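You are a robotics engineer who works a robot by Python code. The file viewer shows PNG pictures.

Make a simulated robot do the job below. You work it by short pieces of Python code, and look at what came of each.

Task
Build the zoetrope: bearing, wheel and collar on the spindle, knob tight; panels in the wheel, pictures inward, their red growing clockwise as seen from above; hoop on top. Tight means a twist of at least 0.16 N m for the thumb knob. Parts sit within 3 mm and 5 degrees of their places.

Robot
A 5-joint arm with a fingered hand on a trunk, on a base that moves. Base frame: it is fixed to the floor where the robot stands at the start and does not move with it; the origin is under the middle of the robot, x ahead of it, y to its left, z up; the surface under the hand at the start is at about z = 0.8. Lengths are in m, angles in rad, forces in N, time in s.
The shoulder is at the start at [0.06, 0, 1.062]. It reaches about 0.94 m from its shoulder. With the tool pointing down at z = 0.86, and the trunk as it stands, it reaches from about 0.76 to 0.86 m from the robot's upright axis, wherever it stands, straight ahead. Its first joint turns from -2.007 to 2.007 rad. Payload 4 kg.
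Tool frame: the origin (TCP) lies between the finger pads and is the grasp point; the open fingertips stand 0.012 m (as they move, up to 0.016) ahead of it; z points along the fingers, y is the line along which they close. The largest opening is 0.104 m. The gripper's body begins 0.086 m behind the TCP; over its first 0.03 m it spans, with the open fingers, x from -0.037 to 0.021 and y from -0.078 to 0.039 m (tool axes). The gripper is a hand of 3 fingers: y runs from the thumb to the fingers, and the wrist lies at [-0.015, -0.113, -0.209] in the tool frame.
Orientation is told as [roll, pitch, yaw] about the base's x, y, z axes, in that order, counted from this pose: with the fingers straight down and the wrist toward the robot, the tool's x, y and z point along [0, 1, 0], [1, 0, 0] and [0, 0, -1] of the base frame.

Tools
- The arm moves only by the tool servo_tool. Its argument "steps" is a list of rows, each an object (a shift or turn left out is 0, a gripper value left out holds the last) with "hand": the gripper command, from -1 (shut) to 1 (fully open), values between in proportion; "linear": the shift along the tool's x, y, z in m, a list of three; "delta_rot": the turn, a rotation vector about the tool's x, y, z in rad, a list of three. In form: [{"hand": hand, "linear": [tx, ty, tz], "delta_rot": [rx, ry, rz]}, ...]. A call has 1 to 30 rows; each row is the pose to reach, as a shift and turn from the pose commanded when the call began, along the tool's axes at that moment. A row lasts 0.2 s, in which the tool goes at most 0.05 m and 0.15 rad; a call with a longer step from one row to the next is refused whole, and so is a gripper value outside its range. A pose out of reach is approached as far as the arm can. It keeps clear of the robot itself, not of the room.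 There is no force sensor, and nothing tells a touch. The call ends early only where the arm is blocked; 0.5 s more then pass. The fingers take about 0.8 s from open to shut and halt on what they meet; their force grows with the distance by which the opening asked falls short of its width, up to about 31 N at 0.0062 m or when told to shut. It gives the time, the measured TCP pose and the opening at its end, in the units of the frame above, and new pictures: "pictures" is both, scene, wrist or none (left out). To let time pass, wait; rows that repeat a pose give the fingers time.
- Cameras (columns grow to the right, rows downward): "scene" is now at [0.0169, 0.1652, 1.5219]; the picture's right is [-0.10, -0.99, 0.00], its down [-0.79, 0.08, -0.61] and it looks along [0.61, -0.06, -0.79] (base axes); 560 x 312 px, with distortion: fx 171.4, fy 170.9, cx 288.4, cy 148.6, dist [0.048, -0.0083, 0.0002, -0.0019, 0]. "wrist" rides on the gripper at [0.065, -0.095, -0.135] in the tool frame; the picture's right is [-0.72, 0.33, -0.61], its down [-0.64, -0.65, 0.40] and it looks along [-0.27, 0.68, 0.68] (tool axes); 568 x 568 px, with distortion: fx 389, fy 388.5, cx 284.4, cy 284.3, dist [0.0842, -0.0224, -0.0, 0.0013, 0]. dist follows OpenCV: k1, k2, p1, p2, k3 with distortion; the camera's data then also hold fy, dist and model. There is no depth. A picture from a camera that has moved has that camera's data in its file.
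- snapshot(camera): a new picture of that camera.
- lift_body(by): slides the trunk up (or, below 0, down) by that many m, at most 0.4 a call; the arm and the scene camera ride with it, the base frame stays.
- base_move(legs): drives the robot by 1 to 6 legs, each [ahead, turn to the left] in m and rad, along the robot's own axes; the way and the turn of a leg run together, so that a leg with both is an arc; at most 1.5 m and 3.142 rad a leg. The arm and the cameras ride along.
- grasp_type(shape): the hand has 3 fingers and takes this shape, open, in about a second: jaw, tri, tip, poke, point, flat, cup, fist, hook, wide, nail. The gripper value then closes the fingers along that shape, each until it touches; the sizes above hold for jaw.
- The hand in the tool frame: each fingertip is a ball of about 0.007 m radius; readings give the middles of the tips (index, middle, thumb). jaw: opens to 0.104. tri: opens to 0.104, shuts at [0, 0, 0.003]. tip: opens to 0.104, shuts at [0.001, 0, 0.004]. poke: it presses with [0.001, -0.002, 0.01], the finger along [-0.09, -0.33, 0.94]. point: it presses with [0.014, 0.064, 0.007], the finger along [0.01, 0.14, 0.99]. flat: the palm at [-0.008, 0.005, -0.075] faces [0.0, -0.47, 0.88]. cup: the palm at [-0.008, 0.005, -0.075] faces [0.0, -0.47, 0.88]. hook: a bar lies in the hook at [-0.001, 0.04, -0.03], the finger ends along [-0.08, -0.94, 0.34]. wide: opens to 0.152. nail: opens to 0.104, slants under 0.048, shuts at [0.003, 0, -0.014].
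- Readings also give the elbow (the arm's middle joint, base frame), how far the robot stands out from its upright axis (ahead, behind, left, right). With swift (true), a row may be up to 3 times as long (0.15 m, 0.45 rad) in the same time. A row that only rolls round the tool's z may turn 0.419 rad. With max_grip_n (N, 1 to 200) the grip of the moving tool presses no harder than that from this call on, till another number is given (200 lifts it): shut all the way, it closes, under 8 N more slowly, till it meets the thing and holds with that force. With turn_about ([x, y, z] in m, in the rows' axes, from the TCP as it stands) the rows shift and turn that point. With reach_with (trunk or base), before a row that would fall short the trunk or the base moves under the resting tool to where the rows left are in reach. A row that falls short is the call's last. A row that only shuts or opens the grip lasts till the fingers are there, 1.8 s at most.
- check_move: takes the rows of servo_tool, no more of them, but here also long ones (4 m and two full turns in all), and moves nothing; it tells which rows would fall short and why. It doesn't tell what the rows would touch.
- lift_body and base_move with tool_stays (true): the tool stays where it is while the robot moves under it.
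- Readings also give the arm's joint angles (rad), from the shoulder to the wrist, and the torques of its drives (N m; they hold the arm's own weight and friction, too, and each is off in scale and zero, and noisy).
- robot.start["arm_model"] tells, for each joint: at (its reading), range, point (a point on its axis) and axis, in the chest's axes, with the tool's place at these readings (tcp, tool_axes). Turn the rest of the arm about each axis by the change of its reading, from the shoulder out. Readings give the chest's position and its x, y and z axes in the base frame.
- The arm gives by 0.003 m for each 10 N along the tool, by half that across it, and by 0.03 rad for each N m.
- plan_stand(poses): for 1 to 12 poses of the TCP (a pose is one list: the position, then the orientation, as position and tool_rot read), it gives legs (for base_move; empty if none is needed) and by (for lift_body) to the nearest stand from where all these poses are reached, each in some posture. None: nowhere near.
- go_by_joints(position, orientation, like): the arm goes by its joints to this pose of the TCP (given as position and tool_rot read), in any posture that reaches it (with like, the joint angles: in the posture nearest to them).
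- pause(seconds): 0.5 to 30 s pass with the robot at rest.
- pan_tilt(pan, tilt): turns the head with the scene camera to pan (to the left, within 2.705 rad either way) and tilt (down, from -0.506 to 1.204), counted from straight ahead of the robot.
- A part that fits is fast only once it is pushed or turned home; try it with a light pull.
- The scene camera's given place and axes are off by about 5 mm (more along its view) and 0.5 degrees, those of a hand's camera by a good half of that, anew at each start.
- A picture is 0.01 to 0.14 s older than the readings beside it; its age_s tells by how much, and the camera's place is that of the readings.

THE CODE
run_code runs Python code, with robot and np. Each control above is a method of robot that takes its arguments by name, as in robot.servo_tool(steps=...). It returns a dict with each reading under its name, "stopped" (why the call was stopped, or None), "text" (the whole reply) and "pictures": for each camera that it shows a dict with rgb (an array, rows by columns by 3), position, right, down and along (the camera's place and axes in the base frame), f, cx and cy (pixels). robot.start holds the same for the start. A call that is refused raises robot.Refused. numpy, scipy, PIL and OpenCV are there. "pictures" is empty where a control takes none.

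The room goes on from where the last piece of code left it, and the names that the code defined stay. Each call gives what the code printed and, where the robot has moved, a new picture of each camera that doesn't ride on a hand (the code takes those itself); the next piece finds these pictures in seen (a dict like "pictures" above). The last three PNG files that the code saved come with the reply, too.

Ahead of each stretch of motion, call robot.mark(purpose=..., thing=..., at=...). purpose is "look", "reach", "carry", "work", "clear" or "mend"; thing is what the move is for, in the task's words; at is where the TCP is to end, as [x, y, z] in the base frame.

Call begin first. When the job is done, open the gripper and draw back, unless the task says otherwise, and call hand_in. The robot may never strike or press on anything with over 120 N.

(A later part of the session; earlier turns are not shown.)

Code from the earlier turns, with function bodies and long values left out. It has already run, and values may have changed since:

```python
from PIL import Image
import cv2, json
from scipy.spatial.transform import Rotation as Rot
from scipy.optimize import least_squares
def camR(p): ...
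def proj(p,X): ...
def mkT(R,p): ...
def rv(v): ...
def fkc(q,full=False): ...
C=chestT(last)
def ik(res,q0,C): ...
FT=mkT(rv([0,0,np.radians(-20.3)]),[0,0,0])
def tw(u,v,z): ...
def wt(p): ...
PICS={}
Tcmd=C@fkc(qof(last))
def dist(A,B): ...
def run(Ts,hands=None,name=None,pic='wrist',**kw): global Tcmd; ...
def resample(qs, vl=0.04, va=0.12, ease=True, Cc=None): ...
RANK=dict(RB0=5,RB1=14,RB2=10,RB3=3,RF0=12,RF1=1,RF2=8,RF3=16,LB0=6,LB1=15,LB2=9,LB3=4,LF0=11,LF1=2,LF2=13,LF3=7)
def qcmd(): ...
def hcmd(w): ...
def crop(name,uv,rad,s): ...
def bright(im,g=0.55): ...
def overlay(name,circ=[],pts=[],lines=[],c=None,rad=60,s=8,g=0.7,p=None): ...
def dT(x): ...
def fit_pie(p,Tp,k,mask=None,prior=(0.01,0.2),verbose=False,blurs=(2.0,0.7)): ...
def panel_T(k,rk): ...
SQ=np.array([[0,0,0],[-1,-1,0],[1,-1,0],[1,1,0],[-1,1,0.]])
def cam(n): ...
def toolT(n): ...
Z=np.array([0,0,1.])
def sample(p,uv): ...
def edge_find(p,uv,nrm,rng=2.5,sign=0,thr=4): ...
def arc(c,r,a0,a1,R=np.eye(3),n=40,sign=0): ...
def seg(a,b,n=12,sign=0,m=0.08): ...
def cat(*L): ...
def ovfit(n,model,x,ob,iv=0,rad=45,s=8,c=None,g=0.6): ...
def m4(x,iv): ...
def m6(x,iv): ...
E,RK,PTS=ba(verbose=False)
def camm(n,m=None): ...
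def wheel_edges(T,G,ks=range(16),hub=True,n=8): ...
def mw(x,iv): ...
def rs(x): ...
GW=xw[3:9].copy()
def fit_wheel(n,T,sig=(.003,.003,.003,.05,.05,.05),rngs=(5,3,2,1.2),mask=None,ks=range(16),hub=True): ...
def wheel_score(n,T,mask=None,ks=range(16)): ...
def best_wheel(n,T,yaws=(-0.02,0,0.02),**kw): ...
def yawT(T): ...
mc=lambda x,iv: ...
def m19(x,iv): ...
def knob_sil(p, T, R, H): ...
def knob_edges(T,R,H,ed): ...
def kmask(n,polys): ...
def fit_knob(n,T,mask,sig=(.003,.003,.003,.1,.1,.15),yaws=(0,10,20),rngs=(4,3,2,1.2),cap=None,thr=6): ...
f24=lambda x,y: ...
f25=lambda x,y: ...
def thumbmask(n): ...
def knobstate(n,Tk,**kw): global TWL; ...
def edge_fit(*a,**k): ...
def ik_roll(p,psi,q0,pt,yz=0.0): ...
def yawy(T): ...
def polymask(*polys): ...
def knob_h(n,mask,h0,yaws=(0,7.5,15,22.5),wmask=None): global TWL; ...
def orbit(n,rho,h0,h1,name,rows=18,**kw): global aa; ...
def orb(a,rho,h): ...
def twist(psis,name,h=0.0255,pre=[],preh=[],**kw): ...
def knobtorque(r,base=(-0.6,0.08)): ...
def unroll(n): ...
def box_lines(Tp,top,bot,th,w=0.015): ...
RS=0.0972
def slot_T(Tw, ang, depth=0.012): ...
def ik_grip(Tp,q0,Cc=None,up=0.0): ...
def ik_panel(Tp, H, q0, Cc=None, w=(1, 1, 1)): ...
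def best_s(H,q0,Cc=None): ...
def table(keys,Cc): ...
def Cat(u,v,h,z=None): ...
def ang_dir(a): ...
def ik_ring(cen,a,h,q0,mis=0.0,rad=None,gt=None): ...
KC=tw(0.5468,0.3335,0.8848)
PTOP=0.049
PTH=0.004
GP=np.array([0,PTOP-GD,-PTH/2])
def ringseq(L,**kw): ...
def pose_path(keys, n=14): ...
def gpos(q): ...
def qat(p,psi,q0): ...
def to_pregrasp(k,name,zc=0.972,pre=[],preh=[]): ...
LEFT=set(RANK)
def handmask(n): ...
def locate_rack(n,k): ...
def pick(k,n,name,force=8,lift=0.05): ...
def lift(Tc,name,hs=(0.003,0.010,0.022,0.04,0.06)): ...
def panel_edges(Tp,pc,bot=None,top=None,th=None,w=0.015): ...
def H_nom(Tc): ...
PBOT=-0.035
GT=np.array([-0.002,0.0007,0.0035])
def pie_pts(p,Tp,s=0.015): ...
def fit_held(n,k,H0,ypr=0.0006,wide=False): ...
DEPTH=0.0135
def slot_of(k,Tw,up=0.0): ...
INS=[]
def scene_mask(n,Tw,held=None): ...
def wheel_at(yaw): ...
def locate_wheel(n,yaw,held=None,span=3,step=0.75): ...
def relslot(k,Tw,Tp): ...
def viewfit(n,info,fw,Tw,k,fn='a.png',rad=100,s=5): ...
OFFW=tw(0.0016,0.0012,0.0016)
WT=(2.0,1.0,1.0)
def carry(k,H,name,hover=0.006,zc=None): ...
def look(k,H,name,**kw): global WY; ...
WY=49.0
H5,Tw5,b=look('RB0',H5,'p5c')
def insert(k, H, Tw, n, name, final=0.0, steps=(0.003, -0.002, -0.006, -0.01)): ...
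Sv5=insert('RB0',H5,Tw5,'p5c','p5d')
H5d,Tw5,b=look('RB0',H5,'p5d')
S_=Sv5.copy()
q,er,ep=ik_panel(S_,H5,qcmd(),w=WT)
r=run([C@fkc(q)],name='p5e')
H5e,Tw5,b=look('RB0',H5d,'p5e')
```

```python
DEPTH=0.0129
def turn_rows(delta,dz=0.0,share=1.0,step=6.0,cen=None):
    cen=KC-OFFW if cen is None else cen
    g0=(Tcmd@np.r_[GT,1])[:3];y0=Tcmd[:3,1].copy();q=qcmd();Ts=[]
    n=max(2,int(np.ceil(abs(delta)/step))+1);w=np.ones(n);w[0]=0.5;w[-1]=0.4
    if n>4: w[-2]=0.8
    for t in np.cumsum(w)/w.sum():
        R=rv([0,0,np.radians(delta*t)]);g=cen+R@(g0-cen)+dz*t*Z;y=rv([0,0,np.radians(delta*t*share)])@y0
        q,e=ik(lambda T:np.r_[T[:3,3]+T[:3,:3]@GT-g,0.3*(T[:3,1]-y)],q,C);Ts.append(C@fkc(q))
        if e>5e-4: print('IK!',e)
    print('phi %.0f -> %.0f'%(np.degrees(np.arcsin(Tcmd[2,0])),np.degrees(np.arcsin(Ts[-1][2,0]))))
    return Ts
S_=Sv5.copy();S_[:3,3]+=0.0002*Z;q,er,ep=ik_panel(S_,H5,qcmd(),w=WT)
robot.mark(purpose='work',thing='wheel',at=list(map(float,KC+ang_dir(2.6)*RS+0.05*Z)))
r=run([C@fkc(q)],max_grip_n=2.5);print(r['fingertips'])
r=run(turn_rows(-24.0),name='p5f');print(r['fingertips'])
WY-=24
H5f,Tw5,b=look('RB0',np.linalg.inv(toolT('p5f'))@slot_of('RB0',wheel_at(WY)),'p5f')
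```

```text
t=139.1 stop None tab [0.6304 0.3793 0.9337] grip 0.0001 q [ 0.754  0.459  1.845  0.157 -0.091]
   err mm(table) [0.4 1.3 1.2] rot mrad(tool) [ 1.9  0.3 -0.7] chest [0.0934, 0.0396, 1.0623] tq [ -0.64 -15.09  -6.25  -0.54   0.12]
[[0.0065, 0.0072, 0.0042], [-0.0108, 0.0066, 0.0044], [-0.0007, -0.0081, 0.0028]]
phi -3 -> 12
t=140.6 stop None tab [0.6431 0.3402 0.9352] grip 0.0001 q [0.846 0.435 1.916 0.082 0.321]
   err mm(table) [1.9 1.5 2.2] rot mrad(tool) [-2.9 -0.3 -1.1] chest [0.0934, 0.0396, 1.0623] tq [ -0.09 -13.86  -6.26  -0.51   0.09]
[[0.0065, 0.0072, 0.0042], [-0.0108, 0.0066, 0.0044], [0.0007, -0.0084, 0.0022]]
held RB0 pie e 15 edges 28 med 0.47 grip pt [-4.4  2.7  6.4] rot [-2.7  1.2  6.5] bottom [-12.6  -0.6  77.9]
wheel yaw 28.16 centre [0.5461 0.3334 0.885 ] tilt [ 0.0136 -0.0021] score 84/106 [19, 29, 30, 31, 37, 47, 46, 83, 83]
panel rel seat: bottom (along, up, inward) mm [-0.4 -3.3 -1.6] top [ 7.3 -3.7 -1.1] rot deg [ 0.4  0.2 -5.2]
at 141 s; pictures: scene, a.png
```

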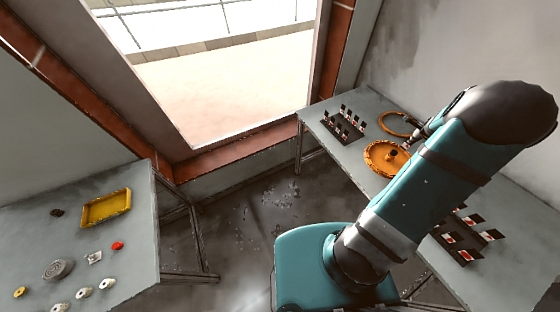

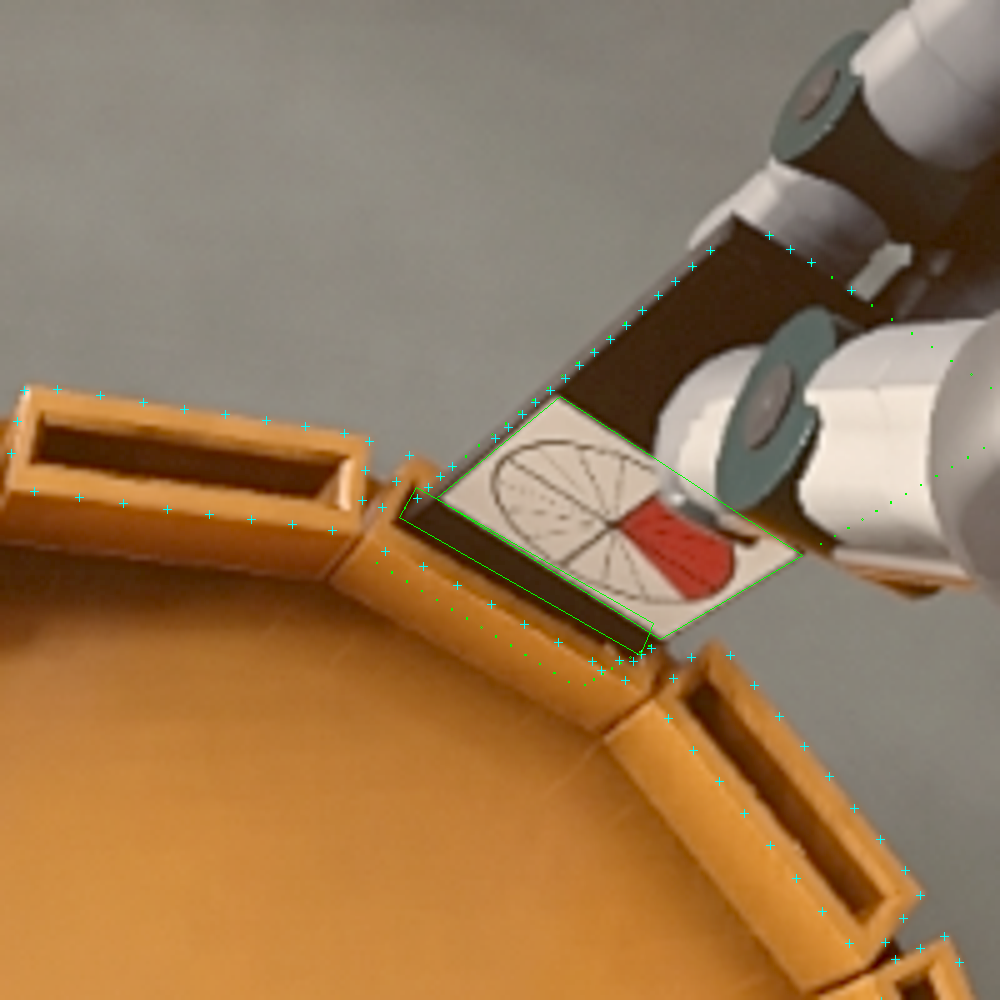

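```python
def yawrow(dyaw,T=None,dz=0.0):
    T=Tcmd if T is None else T
    g=(T@np.r_[GT,1])[:3]+dz*Z;y=rv([0,0,np.radians(dyaw)])@T[:3,1]
    q,e=ik(lambda T:np.r_[T[:3,3]+T[:3,:3]@GT-g,0.3*(T[:3,1]-y)],qcmd(),C);return C@fkc(q)
r=run([yawrow(3),yawrow(5.5)],name='p5h');print(r['fingertips'])
WY=25.5
H5f,Tw5,b=look('RB0',np.linalg.inv(toolT('p5h'))@slot_of('RB0',wheel_at(WY)),'p5h')
robot.mark(purpose='clear',thing='panel with 5 red sectors',at=list(map(float,Tcmd[:3,3]+0.03*Z)))
r=run([Tcmd.copy(),yawrow(0,dz=0.008),yawrow(0,dz=0.028)],[hcmd(0.022)]*3,name='p5i');print(r['fingertips'])
INS.append('RB0')
def check(k,n,span=3,fn='b.png'):
    global WY
    Tw,WY,fw=locate_wheel(n,WY,None,span=span)
    p=cam(n);Tp,e=fit_pie(p,slot_of(k,Tw),RANK[k],mask=handmask(n),prior=(0.001,0.03));print('pie e %.0f'%e,end=' ');relslot(k,Tw,Tp)
    viewfit(n,dict(circ=[],pts=[],lines=[proj(p,L) for L in box_lines(slot_of(k,Tw),PTOP,PBOT+DEPTH,PTH)]),fw,Tw,k,fn)
check('RB0','p5i')
```

```text
t=141.4 stop None tab [0.643  0.3401 0.9351] grip 0.0001 q [0.841 0.44  1.892 0.119 0.208]
   err mm(table) [1.9 1.3 2.2] rot mrad(tool) [-0.4 -0.5  2.5] chest [0.0934, 0.0396, 1.0623] tq [ -0.31 -14.39  -6.43  -0.52   0.04]
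[[0.0065, 0.0072, 0.0042], [-0.0108, 0.0066, 0.0044], [0.0007, -0.0084, 0.0022]]
held RB0 pie e 15 edges 27 med 0.29 grip pt [-4.4  3.1  7.1] rot [-2.6 -3.1  2.8] bottom [-7.9 -0.4 79. ]
wheel yaw 28.02 centre [0.5469 0.3341 0.8851] tilt [ 0.0179 -0.0062] score 79/101 [18, 25, 20, 34, 39, 48, 59, 79, 79]
panel rel seat: bottom (along, up, inward) mm [ 0.3 -4.  -1.6] top [ 6.6 -4.3 -1.7] rot deg [-0.   1.3 -4.3]
t=143.2 stop None tab [0.6423 0.3391 0.9618] grip 0.0202 q [0.841 0.393 1.873 0.187 0.209]
   err mm(table) [1.2 0.3 0.9] rot mrad(tool) [0.9 1.5 0.7] chest [0.0934, 0.0396, 1.0623] tq [ -0.48 -15.03  -6.73  -0.59   0.03]
[[0.0059, 0.0183, 0.0045], [-0.0119, 0.0184, 0.0049], [0.0007, -0.0188, 0.0026]]
wheel yaw 27.97 centre [0.547  0.3332 0.8852] tilt [ 0.0025 -0.0003] score 81/100 [30, 51, 53, 80, 81, 45, 45, 35, 32]
pie e 12 panel rel seat: bottom (along, up, inward) mm [ 0.8 -3.6 -1.5] top [ 0.6 -3.6 -1.7] rot deg [-0.2 -0.1  0.1]
at 143 s; pictures: scene, a.png, b.png
```

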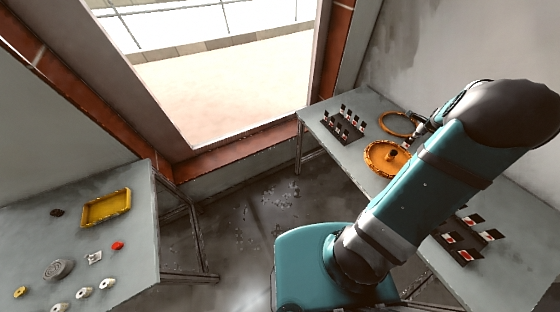

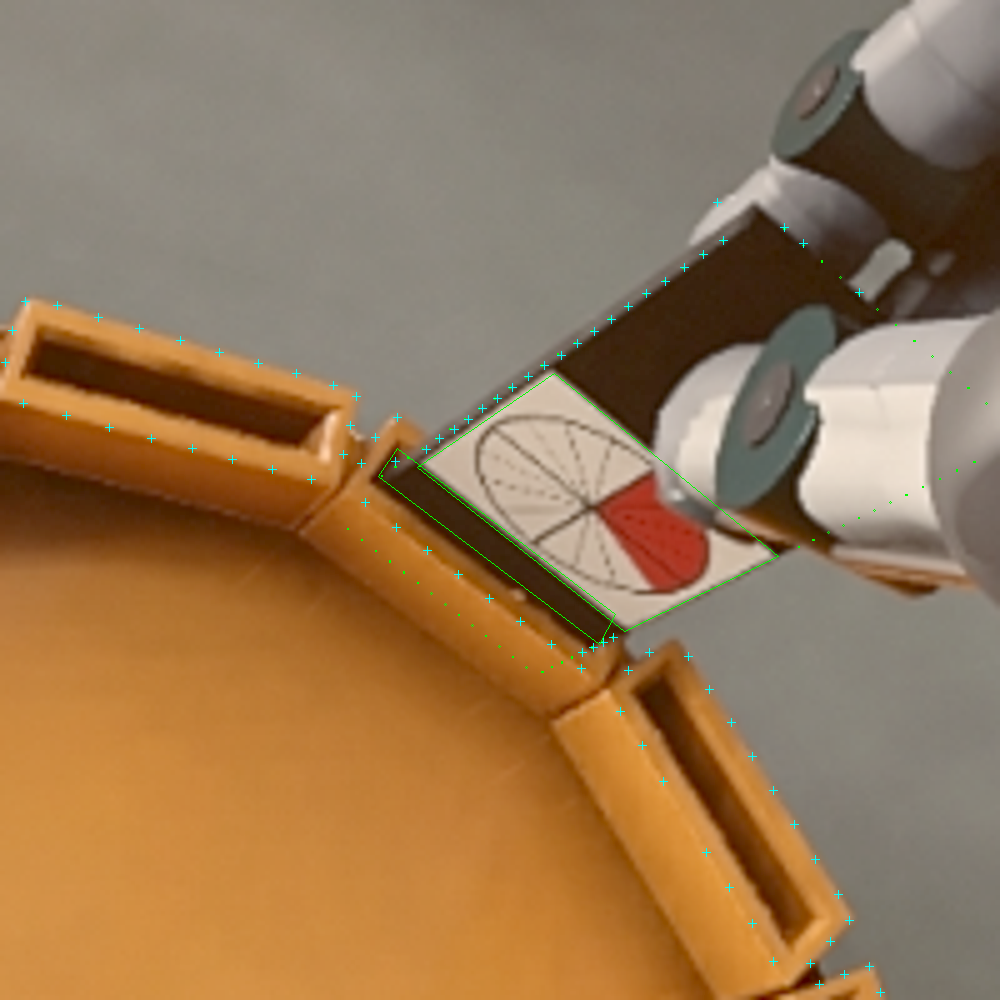

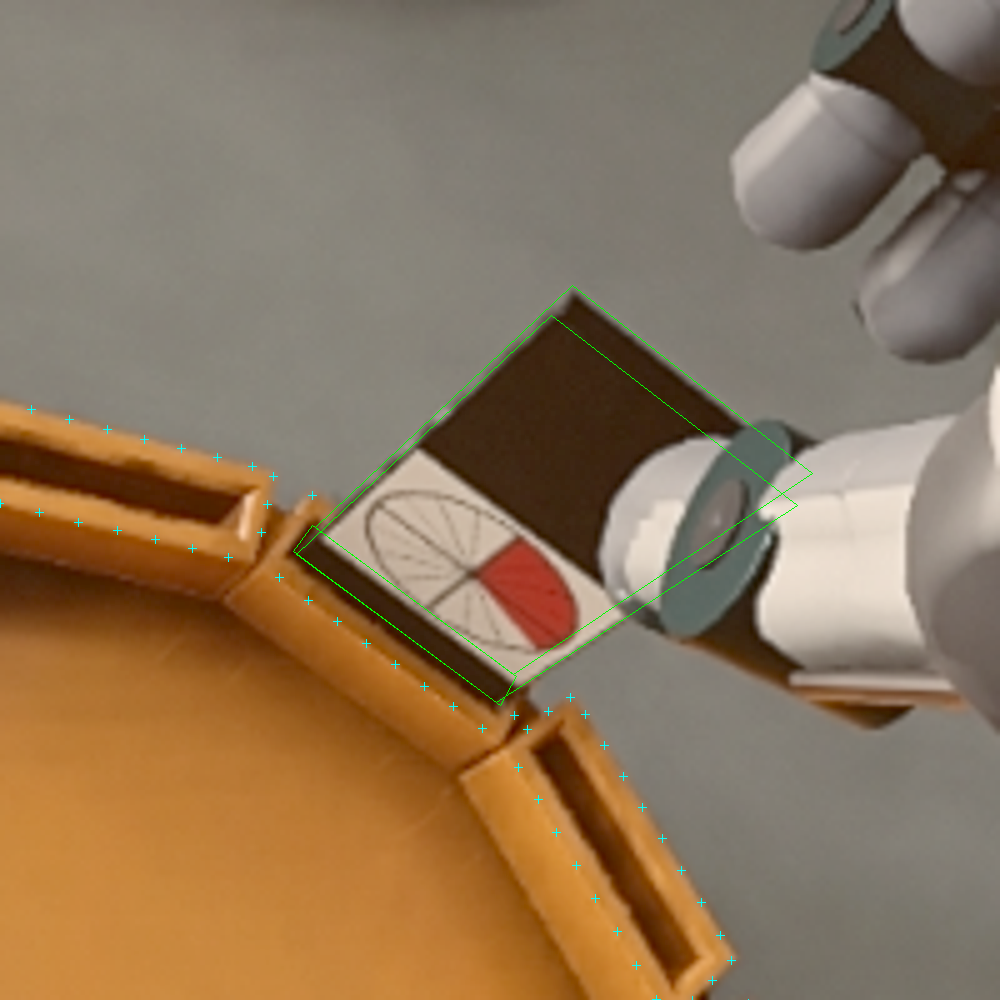

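```python
RN=np.array([[-1,0,0],[0,0,-1],[0,-1,0.]]).T
def rob(r,c=2.0): return np.sign(r)*c*np.sqrt(np.log1p((r/c)**2))
def fit_held(n,k,H0,ypr=0.0004,wide=False,seated=False):
    p=camm(n,handmask(n)|False);T=toolT(n);m=p['mask'].copy()
    mm=m.astype(np.uint8);cv2.fillPoly(mm,[np.array([(262,295),(258,320),(265,340),(285,352),(295,335),(280,315)])],1);p['mask']=mm>0
    Tp,e=fit_pie(p,T@H0,RANK[k],mask=m,prior=(0.003,0.08),blurs=(3.5,2.0,0.7) if wide else (2.0,0.7))
    pts=pie_pts(p,Tp)
    Tp0=Tp.copy();g=(np.linalg.inv(T)@Tp@np.r_[GP,1])[:3];d=T[:3,:3].T@(Tp[:3,3]-p['position']);Tp0[:3,3]+=(Tp[:3,3]-p['position'])*(GT[1]-g[1])/d[1]
    sig=np.array([.002]*3+[.05]*3+[.005,.004]);x=np.zeros(8)
    for rng in (3,2,1.2):
        mod=lambda x:panel_edges(Tp0@dT(x[:6]),p['position'])
        P,Tg,sg=mod(x);uv=proj(p,P);t=proj(p,P+1e-4*Tg)-uv;t/=np.linalg.norm(t,axis=1)[:,None];nn=np.c_[t[:,1],-t[:,0]]
        ed,ok,gm=edge_find(p,uv,nn,rng,0,8);ok&=p['mask'][np.clip(uv[:,1].round().astype(int),0,567),np.clip(uv[:,0].round().astype(int),0,567)]
        if seated: ok&=(P-Tp0[:3,3])@Tp0[:3,1]>-0.018
        def res(y):
            x=y*sig;Tn=Tp0@dT(x[:6]);g=(np.linalg.inv(T)@Tn@np.r_[GP,1])[:3]
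            pp=proj(p,(SQ*0.01485*[1+x[6]+x[7],1+x[6]-x[7],1])@Tn[:3,:3].T+Tn[:3,3])
            return np.r_[rob(((proj(p,mod(x)[0])-ed)*nn).sum(1)[ok]/0.5),((pp-pts)/np.array([.1,.25,.25,.25,.25])[:,None]).ravel(),(g[1]-GT[1])/ypr,y*0.5]
        s=least_squares(res,x/sig);x=s.x*sig
    Tp=Tp0@dT(x[:6]);H=np.linalg.inv(T)@Tp
    f=s.fun[:ok.sum()]*.5
    print('held',k,'pie e %.0f'%e,'edges',ok.sum(),'med %.2f'%np.median(np.abs(f)),'grip pt',np.round((H@np.r_[GP,1])[:3]*1e3,1),'rot',np.round(np.degrees(Rot.from_matrix(RN.T@H[:3,:3]).as_rotvec()),1),'bottom',np.round((H@[0,PBOT,-PTH/2,1])[:3]*1e3,1),'scale',np.round(x[6:],3))
    return H,dict(e=e,circ=[(a,0.15) for a in proj(p,mod(x)[0])],pts=list(ed[ok]),lines=[pie_pts(p,Tp)[[1,2,3,4,1]]])
for n,H_,sd in (('p5b',H5,0),('p5c',H5,0),('p5d',H5d,1),('p5h',H5f,1)): fit_held(n,'RB0',H_,seated=sd)
def check(k,n,span=3,fn='b.png'):
    global WY
    Tw,WY,fw=locate_wheel(n,WY,None,span=span)
    p=cam(n);S_=slot_of(k,Tw);Tp,e=fit_pie(p,S_,RANK[k],mask=handmask(n),prior=(0.001,0.03))
    d=Tp[:3,3]-p['position'];Tp[:3,3]=p['position']+d*((S_[:3,3]-p['position'])@S_[:3,2])/(d@S_[:3,2])
    print('pie e %.0f'%e,end=' ');relslot(k,Tw,Tp)
    viewfit(n,dict(circ=[],pts=[],lines=[proj(p,L) for L in box_lines(S_,PTOP,PBOT+DEPTH,PTH)]),fw,Tw,k,fn)
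check('RB0','p5i')
YB=-1.2
def slot_ang(k): return (WY+22.5*(4-RANK[k])+180)%360-180
def rack_q(k):
    Tp=panel_T(k,RK);d=Tp[:3,3]-C[:3,3]; j1=np.arctan2(C[1,0],C[0,0])-np.arctan2(d[1],d[0]);return ik_grip(Tp,np.array([j1,0.3,2.1,0,0]))[0]
def s_of(k,dl=0.0):
    Tp=panel_T(k,RK)@dT([0,0,0,0,np.radians(dl),0]);q,e=ik_grip(Tp,rack_q(k));H=np.linalg.inv(C@fkc(q))@Tp@dT([0,0,0,0,np.radians(YB),0])
    d=KC-C[:3,3]; j1=np.arctan2(C[1,0],C[0,0])-np.arctan2(d[1],d[0])
    return best_s(H,np.array([j1,0.4,1.9,0.2,q[4]]))[0]
def pick(k,n,name,force=10):
    Tp=locate_rack(n,k);T=toolT(n)
    o=(T@np.r_[GT,1])[:3]-(Tcmd@np.r_[GT,1])[:3]
    dl=float(np.clip((slot_ang(k)-s_of(k))/1.2,-3,3));print('slot %.1f ideal %.1f yaw bias %.1f'%(slot_ang(k),s_of(k),dl))
    Tc=panel_T(k,RK)@dT([0,0,0,0,np.radians(dl),0]);Tc[:3,3]=Tp[:3,3]-o;print('off',FT[:3,:3].T@(panel_T(k,RK)[:3,3]-Tc[:3,3]))
    q=qcmd();Ts=[]
    for u in (0.014,0.004,0,0): q,e=ik_grip(Tc,q,up=u);Ts.append(C@fkc(q))
    r=run(Ts,[hcmd(0.018)]*3+[-1],max_grip_n=force)
    robot.mark(purpose='carry',thing='panel with %d red sectors'%RANK[k],at=list(map(float,KC+ang_dir(slot_ang(k))*RS+0.05*Z)))
    lift(Tc,name);LEFT.discard(k)
    H,info=fit_held(name,k,H_nom(Tc),wide=True)
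    Image.fromarray(overlay(name,circ=info['circ'],pts=info['pts'],lines=info['lines'],c=(235,380),rad=70,s=5,g=.55)).save('c.png')
    return H,info
r=to_pregrasp('RB3','p3a')
H3,info=pick('RB3','p3a','p3b')
```

```text
held RB0 pie e 15 edges 48 med 0.07 grip pt [-1.6  0.6  3.5] rot [-1.7 -2.8 -1.8] bottom [ 0.7 -1.6 75.5] scale [-0.    -0.004]
held RB0 pie e 11 edges 35 med 0.09 grip pt [-1.6  0.5  3.2] rot [-2.  -2.  -2.9] bottom [ 2.1 -1.9 75.1] scale [0. 0.]
held RB0 pie e 10 edges 22 med 0.08 grip pt [-1.6  0.5  3.1] rot [-1.7 -1.9 -2.6] bottom [ 1.7 -1.6 75. ] scale [ 0. -0.]
held RB0 pie e 15 edges 10 med 0.07 grip pt [-2.   0.6  3.7] rot [-1.3 -4.3  4.1] bottom [-7.1 -1.2 75.5] scale [0.002 0.001]
wheel yaw 27.97 centre [0.547  0.3332 0.8853] tilt [ 0.0026 -0.0001] score 81/100 [30, 53, 54, 81, 80, 48, 45, 36, 33]
pie e 12 panel rel seat: bottom (along, up, inward) mm [ 0.2 -0.5  0.1] top [ 0.1 -0.5 -0.1] rot deg [-0.2 -0.1  0.1]
t=146.2 stop None tab [ 0.6014 -0.0478  0.9071] grip 0.0202 q [ 1.504  0.375  2.082 -0.009 -0.433]
   err mm(table) [1.9 1.  0.7] rot mrad(tool) [-0.5  0.4 -1.7] chest [0.0933, 0.0396, 1.0623] tq [  0.03 -13.77  -6.2   -0.5    0.08]
rack fit [('RB2', 11), ('RB3', 14)] shift mm [-0.3  0.2  0.7 -0.  -0.8 -0.3] res [-0.   0.1  0.  -0.1]
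slot 50.5 ideal 47.1 yaw bias 2.8
off [ 0.0007  0.0015 -0.    ]
t=148.6 stop None tab [ 0.6001 -0.0477  0.8823] grip 0.001 q [ 1.501  0.429  2.101 -0.099 -0.485]
   err mm(table) [-0.   1.3  1.5] rot mrad(tool) [-2.7  4.   4.6] chest [0.0934, 0.0395, 1.0623] tq [ -0.45 -13.73  -5.71  -0.59   0.07]
t=150.1 stop None tab [ 0.6017 -0.0474  0.9418] grip 0.0022 q [ 1.501  0.302  2.073  0.054 -0.485]
   err mm(table) [1.6 1.6 1. ] rot mrad(tool) [-2.7  4.   4.6] chest [0.0935, 0.0394, 1.0623] tq [ -0.2  -12.5   -7.    -0.64   0.09]
[[0.0059, 0.0044, 0.004], [-0.0106, 0.0056, 0.0031], [-0.0001, -0.01, 0.0021]]
held RB3 pie e 14 edges 48 med 0.07 grip pt [-1.8  0.1  4.2] rot [ -1.2  -0.4 -17.6] bottom [19.9 -1.4 72.8] scale [0.001 0.003]
at 150 s; pictures: scene, b.png, c.png
```

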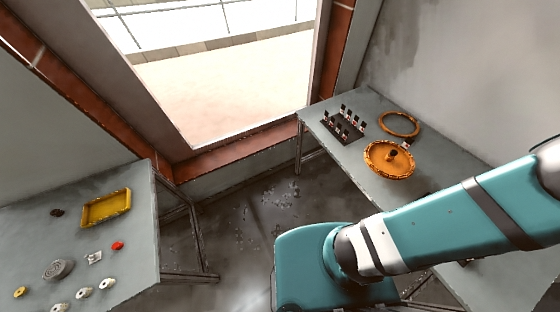

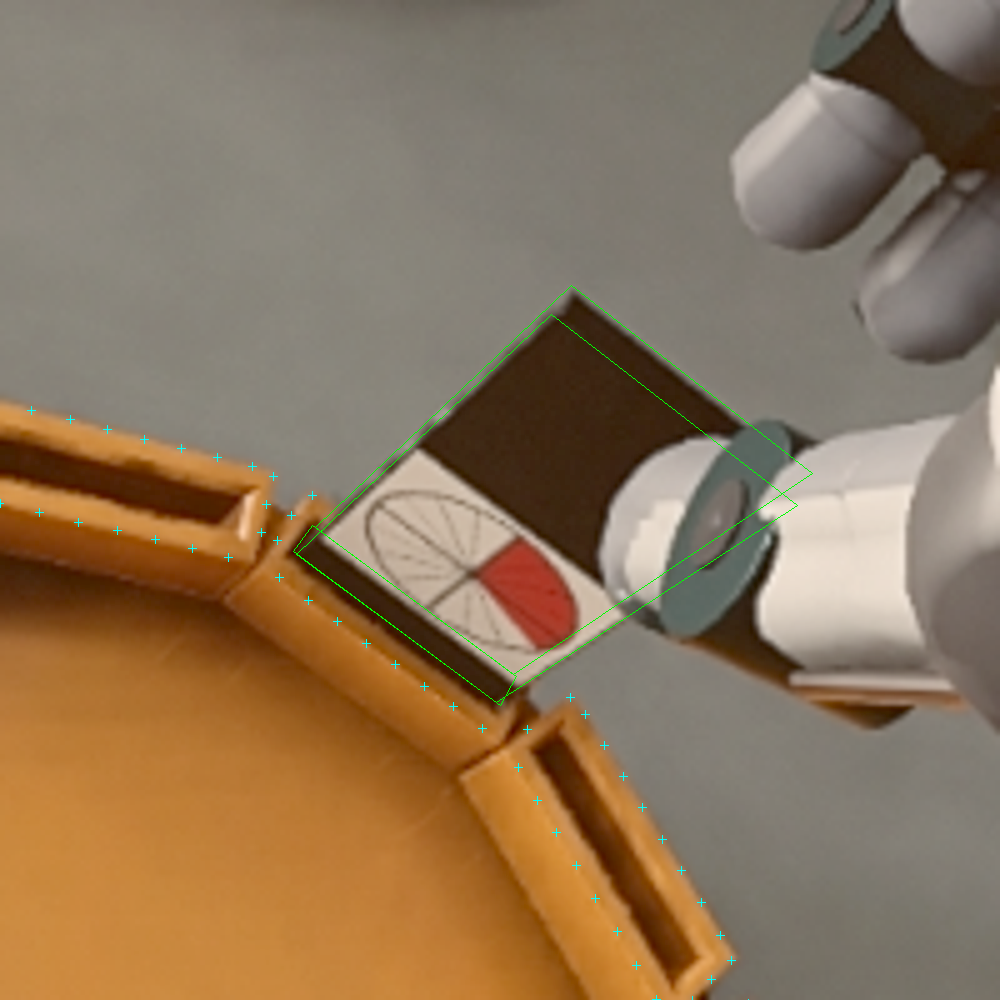

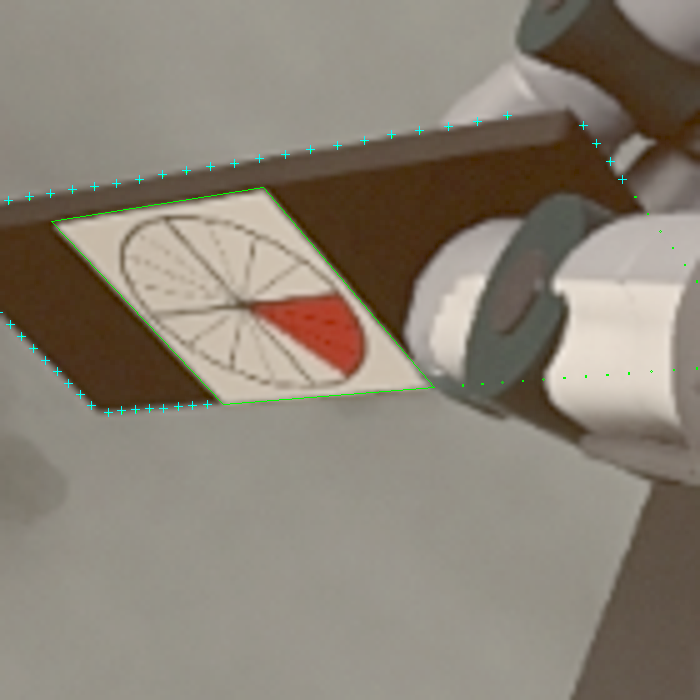

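```python
def fit_held(n,k,H0,ypr=0.0005,wide=False,seated=False):
    p=camm(n,handmask(n)|False);T=toolT(n);m=p['mask'].copy()
    tp=p['tips'];yp=0.5*(0.62*tp[0,1]+0.38*tp[1,1]+tp[2,1])+0.0013
    mm=m.astype(np.uint8);cv2.fillPoly(mm,[np.array([(262,295),(258,320),(265,340),(285,352),(295,335),(280,315)])],1);p['mask']=mm>0
    Tp,e=fit_pie(p,T@H0,RANK[k],mask=m,prior=(0.003,0.08),blurs=(3.5,2.0,0.7) if wide else (2.0,0.7))
    pts=pie_pts(p,Tp)
    Tp0=Tp.copy();g=(np.linalg.inv(T)@Tp@np.r_[GP,1])[:3];d=T[:3,:3].T@(Tp[:3,3]-p['position']);Tp0[:3,3]+=(Tp[:3,3]-p['position'])*(yp-g[1])/d[1]
    sig=np.array([.002]*3+[.05]*3+[.005,.004]);x=np.zeros(8)
    for rng in (3,2,1.2):
        mod=lambda x:panel_edges(Tp0@dT(x[:6]),p['position'])
        P,Tg,sg=mod(x);uv=proj(p,P);t=proj(p,P+1e-4*Tg)-uv;t/=np.linalg.norm(t,axis=1)[:,None];nn=np.c_[t[:,1],-t[:,0]]
        ed,ok,gm=edge_find(p,uv,nn,rng,0,8);ok&=p['mask'][np.clip(uv[:,1].round().astype(int),0,567),np.clip(uv[:,0].round().astype(int),0,567)]
        if seated: ok&=(P-Tp0[:3,3])@Tp0[:3,1]>-0.018
        def res(y):
            x=y*sig;Tn=Tp0@dT(x[:6]);g=(np.linalg.inv(T)@Tn@np.r_[GP,1])[:3]
            pp=proj(p,(SQ*0.01485*[1+x[6]+x[7],1+x[6]-x[7],1])@Tn[:3,:3].T+Tn[:3,3])
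            return np.r_[rob(((proj(p,mod(x)[0])-ed)*nn).sum(1)[ok]/0.5),((pp-pts)/np.array([.1,.25,.25,.25,.25])[:,None]).ravel(),(g[1]-yp)/ypr,(g[2]-0.0033)/0.001,y*0.5]
        s=least_squares(res,x/sig);x=s.x*sig
    Tp=Tp0@dT(x[:6]);H=np.linalg.inv(T)@Tp
    f=s.fun[:ok.sum()]*.5
    print('held',k,'pie e %.0f'%e,'edges',ok.sum(),'med %.2f'%np.median(np.abs(f)),'grip pt',np.round((H@np.r_[GP,1])[:3]*1e3,1),'yp %.1f'%(yp*1e3),'rot',np.round(np.degrees(Rot.from_matrix(RN.T@H[:3,:3]).as_rotvec()),1),'bottom',np.round((H@[0,PBOT,-PTH/2,1])[:3]*1e3,1),'scale',np.round(x[6:],3))
    return H,dict(e=e,med=np.median(np.abs(f)),circ=[(a,0.15) for a in proj(p,mod(x)[0])],pts=list(ed[ok]),lines=[pie_pts(p,Tp)[[1,2,3,4,1]]])
def look(k,H,name,seated=False,**kw):
    global WY
    H,info=fit_held(name,k,H,seated=seated);Tp=toolT(name)@H
    Tw,WY,fw=locate_wheel(name,WY,Tp,**kw);b=relslot(k,Tw,Tp);viewfit(name,info,fw,Tw,k)
    return H,Tw,b
def viewfit(n,info,fw,Tw,k,fn='a.png',rad=95,s=4):
    p=cam(n);mod,x,ob=fw;e,_,ok=ob[0];S_=slot_of(k,Tw)
    mouth=[(S_@[a,PBOT+DEPTH,b,1])[:3] for a,b in((-.0155,0),(.0155,0),(.0155,-PTH),(-.0155,-PTH),(-.0155,0))]
    Image.fromarray(overlay(n,circ=info['circ'],pts=list(e[ok])+info['pts'],lines=info['lines']+[proj(p,mouth)],c=proj(p,(S_@[0,0,0,1])[:3]),rad=rad,s=s,g=.65)).save(fn)
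H3,info=fit_held('p3b','RB3',H3)
carry('RB3',H3,'p3c')
H3,Tw,b=look('RB3',H3,'p3c')
```

```text
held RB3 pie e 14 edges 47 med 0.07 grip pt [-1.2 -1.   2.6] yp -1.3 rot [ -0.8  -0.4 -17.4] bottom [20.3 -2.  71.3] scale [-0.004 -0.001]
planned rot err [-0.  -0.1  0.1] best s 50.2 slot at 50.5
t=153.8 stop None tab [0.6063 0.4104 0.9524] grip 0.0019 q [ 0.663  0.401  1.885  0.138 -0.471]
   err mm(table) [0.2 1.1 1.2] rot mrad(tool) [-1.9  0.7  3.6] chest [0.0933, 0.0396, 1.0623] tq [ -0.64 -14.81  -6.9   -0.68   0.06]
held RB3 pie e 9 edges 44 med 0.19 grip pt [-1.6 -0.6  2.8] yp -0.9 rot [ -3.3   2.3 -19.3] bottom [22.1 -5.2 70.6] scale [-0.004  0.007]
wheel yaw 27.86 centre [0.5465 0.3341 0.8852] tilt [0.0016 0.0023] score 65/88 [30, 31, 46, 63, 64, 64, 35, 35, 37]
panel rel seat: bottom (along, up, inward) mm [-2.5 19.1  3.8] top [ 0.4 19.  -0. ] rot deg [-2.6  2.1 -2. ]
at 154 s; pictures: scene, a.png
```

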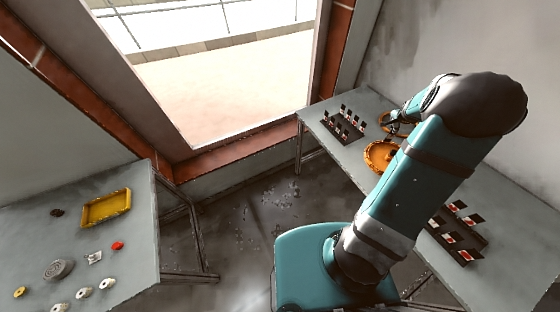

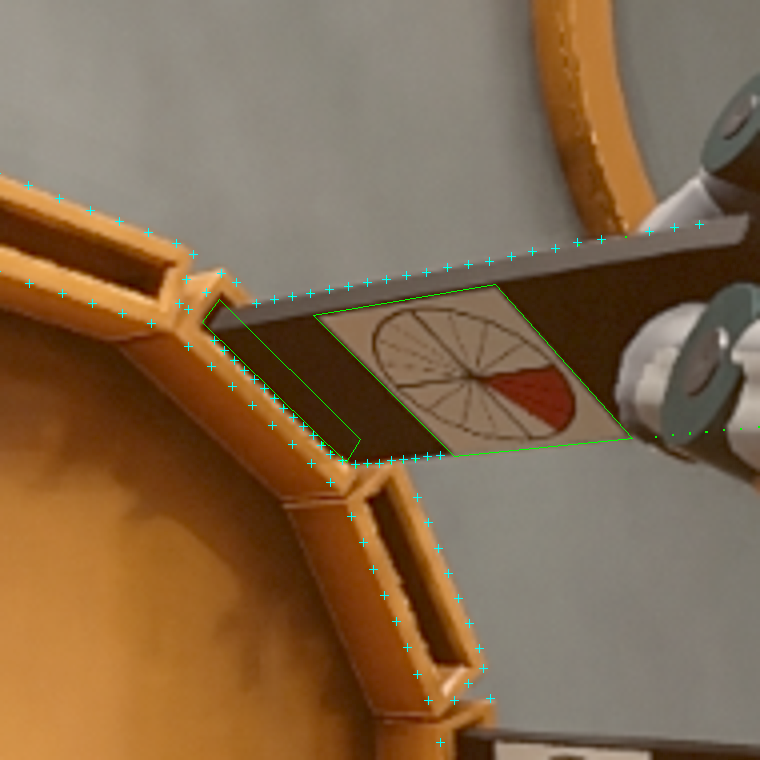

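```python
print(PICS['p3b']['tips'],PICS['p3c']['tips'])
A_=bright(crop('p3b',(220,365),75,6),.6);B_=bright(crop('p3c',(220,365),75,6),.6)
Image.fromarray(np.hstack([A_,B_])).save('a.png')
H3s,_=fit_held('p3c','RB3',H3,seated=True)
```

```text
[[ 0.0059  0.0044  0.004 ]
 [-0.0106  0.0056  0.0031]
 [-0.0001 -0.01    0.0021]] [[ 0.0059  0.0044  0.004 ]
 [-0.01    0.0073  0.0035]
 [-0.0001 -0.01    0.0021]]
held RB3 pie e 10 edges 20 med 0.11 grip pt [-1.3 -0.7  2.9] yp -0.9 rot [ -3.1   1.7 -18.6] bottom [21.6 -4.8 71.1] scale [-0.001  0.003]
at 154 s; pictures: a.png
```

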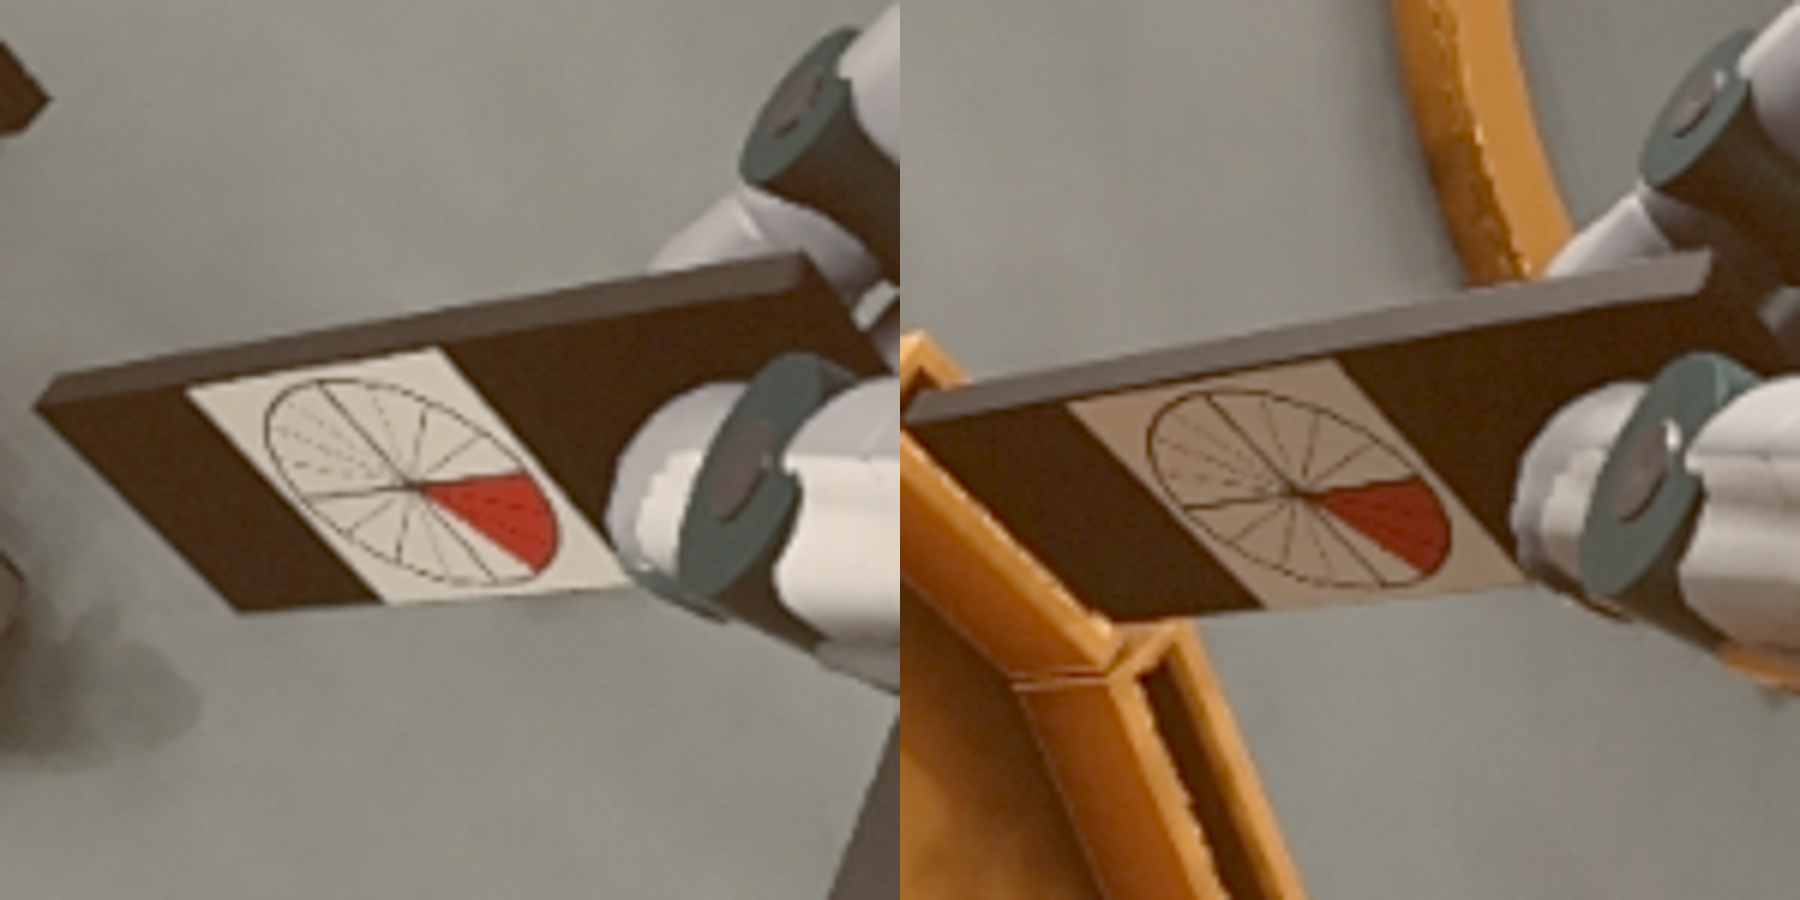

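```python
def insert(k,H,Tw,n,name,ups):
    bb=[0,PBOT,-PTH/2,1]
    o=(toolT(n)@H@bb)[:3]-(Tcmd@H@bb)[:3]
    Tv=wheel_at(WY);S0=slot_of(k,Tw);Sv=slot_of(k,Tv); Sv[:3,3]+=(S0@bb)[:3]-(Sv@bb)[:3]-o
    q=qcmd();Ts=[]
    for u in ups:
        S_=Sv.copy();S_[:3,3]+=u*Z;q,er,ep=ik_panel(S_,H,q,w=WT);Ts.append(C@fkc(q))
    print('rot err',np.round(er,1),'off',FT[:3,:3].T@o)
    run(Ts,name=name);return Sv
Sv=insert('RB3',H3s,Tw,'p3c','p3c2',[DEPTH+0.005,DEPTH+0.003])
H3,Tw,b=look('RB3',H3s,'p3c2',seated=True,span=1.5)
```

```text
rot err [ 0.1  0.7 -0.9] off [0.0006 0.0016 0.0019]
t=154.6 stop None tab [0.6086 0.4095 0.9495] grip 0.0019 q [ 0.667  0.398  1.918  0.066 -0.457]
   err mm(table) [1.3 1.2 1.2] rot mrad(tool) [ 1.9 -0.4 -2.1] chest [0.0934, 0.0396, 1.0623] tq [ -0.1  -14.16  -6.66  -0.69   0.09]
held RB3 pie e 11 edges 20 med 0.13 grip pt [-1.2 -0.8  2.8] yp -0.9 rot [ -3.2   1.7 -18.5] bottom [21.6 -5.1 70.9] scale [0.    0.005]
wheel yaw 27.82 centre [0.5464 0.3334 0.8853] tilt [-0.0007  0.0024] score 57/86 [41, 55, 57, 54, 36]
panel rel seat: bottom (along, up, inward) mm [ 0.8 15.4  0.5] top [ 2.  15.4  0.4] rot deg [-0.   0.7 -0.8]
at 155 s; pictures: scene, a.png
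```

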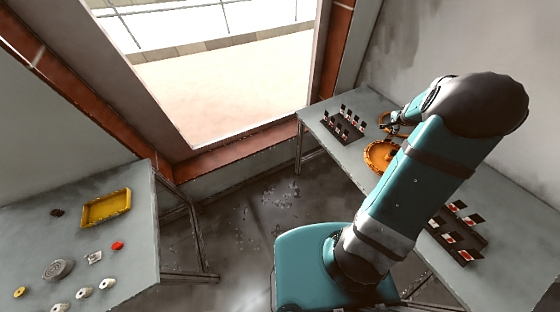

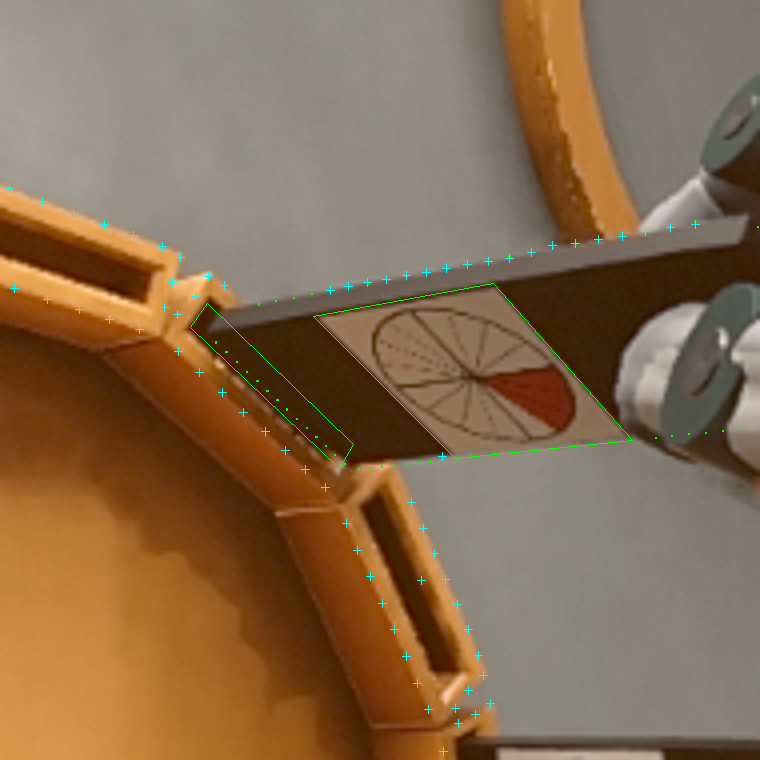

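```python
UPS=lambda:[DEPTH+0.002,DEPTH-0.002,DEPTH-0.006,0.003,0.0]
Sv=insert('RB3',H3,Tw,'p3c2','p3d',UPS())
H3,Tw,b=look('RB3',H3,'p3d',seated=True,span=1.5)
YB=0.0
print({k:round(s_of(k),1) for k in sorted(LEFT) if k[0]=='R'})
```

```text
rot err [ 0.1  0.7 -0.8] off [0.0011 0.0002 0.0015]
t=155.9 stop None tab [0.6079 0.4106 0.9339] grip 0.0021 q [ 0.667  0.426  1.932  0.017 -0.454]
   err mm(table) [0.9 1.6 1. ] rot mrad(tool) [-1.4 -2.1  0.9] chest [0.0933, 0.0396, 1.0624] tq [ -0.02 -14.68  -6.06  -0.61   0.09]
held RB3 pie e 11 edges 21 med 0.16 grip pt [-0.8 -0.1  3.3] yp 0.3 rot [ -4.5   0.8 -18.2] bottom [21.6 -5.8 71.5] scale [0.001 0.009]
wheel yaw 27.79 centre [0.5474 0.3334 0.8855] tilt [0.0007 0.0039] score 59/85 [42, 58, 58, 57, 36]
panel rel seat: bottom (along, up, inward) mm [0.4 0.1 0.3] top [ 1.   0.1 -0.7] rot deg [-0.7 -0.3 -0.4]
{'RB1': np.float64(34.4), 'RB2': np.float64(41.7), 'RF0': np.float64(28.0), 'RF1': np.float64(37.5), 'RF2': np.float64(46.5), 'RF3': np.float64(54.8)}
at 156 s; pictures: scene, a.png
```

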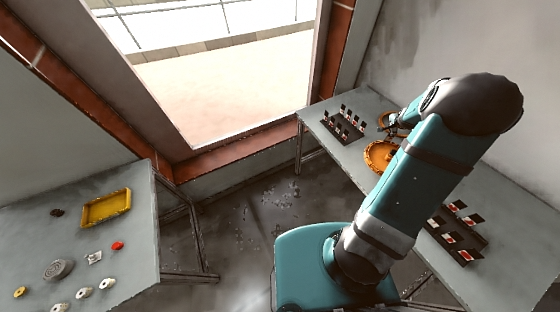

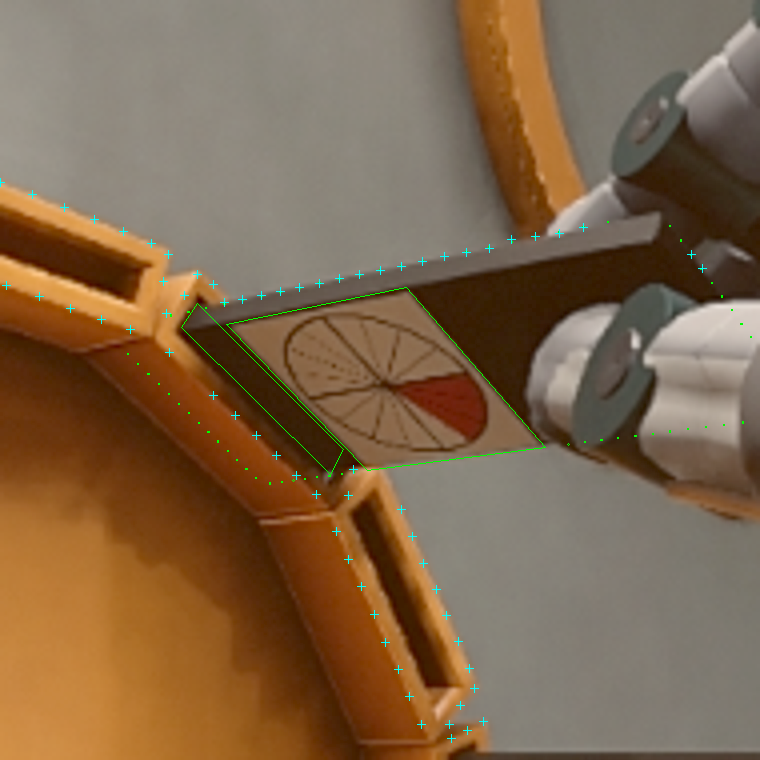

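```python
GTT=np.array([-0.0005,0.0005,0.003]);LAG=2.9
def turn_rows(delta,dz=0.0,share=1.0,step=7.0):
    cen=KC-OFFW
    g0=(Tcmd@np.r_[GTT,1])[:3];y0=Tcmd[:3,1].copy();q=qcmd();Ts=[]
    n=max(2,int(np.ceil(abs(delta)/step))+1);w=np.ones(n);w[0]=0.5;w[-1]=0.4
    if n>4: w[-2]=0.8
    for t in np.cumsum(w)/w.sum():
        R=rv([0,0,np.radians(delta*t)]);g=cen+R@(g0-cen)+dz*t*Z;y=rv([0,0,np.radians(delta*t*share)])@y0
        q,e=ik(lambda T:np.r_[T[:3,3]+T[:3,:3]@GTT-g,0.3*(T[:3,1]-y)],q,C);Ts.append(C@fkc(q))
        if e>5e-4: print('IK!',e)
    d=[dist(a,b)[1] for a,b in zip([Tcmd]+Ts[:-1],Ts)]
    if max(d)>0.145: return turn_rows(delta,dz,share,step*0.85)
    print('phi %.0f -> %.0f'%(np.degrees(np.arcsin(Tcmd[2,0])),np.degrees(np.arcsin(Ts[-1][2,0]))),'q',np.round(q,2))
    return Ts
def turn(k,delta,name,lag=None,share=0.92):
    global WY
    lag=LAG if lag is None else lag
    Ts=turn_rows(delta+np.sign(delta)*lag,dz=-0.0003,share=share)
    robot.mark(purpose='work',thing='wheel',at=list(map(float,Ts[-1][:3,3])))
    r=run(Ts,name=name,max_grip_n=2.5);print(r['fingertips'])
    WY+=delta;w0=WY
    if k not in INS: INS.append(k)
    Tw,WY,fw=locate_wheel(name,WY,None,span=4.5);print('turn error %.1f'%(WY-w0))
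    p=cam(name);viewfit(name,dict(circ=[],pts=[],lines=[proj(p,L) for L in box_lines(slot_of(k,Tw),PTOP,PBOT+DEPTH,PTH)]),fw,Tw,k,'a.png')
turn('RB3',35.0-slot_ang('RF1'),'p3f')
```

```text
phi -18 -> 21 q [ 0.9   0.4   2.04 -0.08  0.53]
t=158.5 stop None tab [0.642  0.3117 0.9343] grip 0.0009 q [ 0.902  0.396  2.032 -0.072  0.536]
   err mm(table) [0.9 2.  1.4] rot mrad(tool) [0.2 1.1 3.2] chest [0.0933, 0.0395, 1.0623] tq [ -0.13 -13.92  -6.25  -0.67   0.03]
[[0.0063, 0.0054, 0.004], [-0.0117, 0.0062, 0.0038], [-0.0002, -0.0084, 0.0038]]
wheel yaw -32.71 centre [0.5473 0.3325 0.8844] tilt [0.0043 0.0001] score 82/95 [27, 37, 37, 58, 82, 80, 79, 40, 43, 29, 25, 23, 20]
turn error -0.2
at 159 s; pictures: scene, a.png
```

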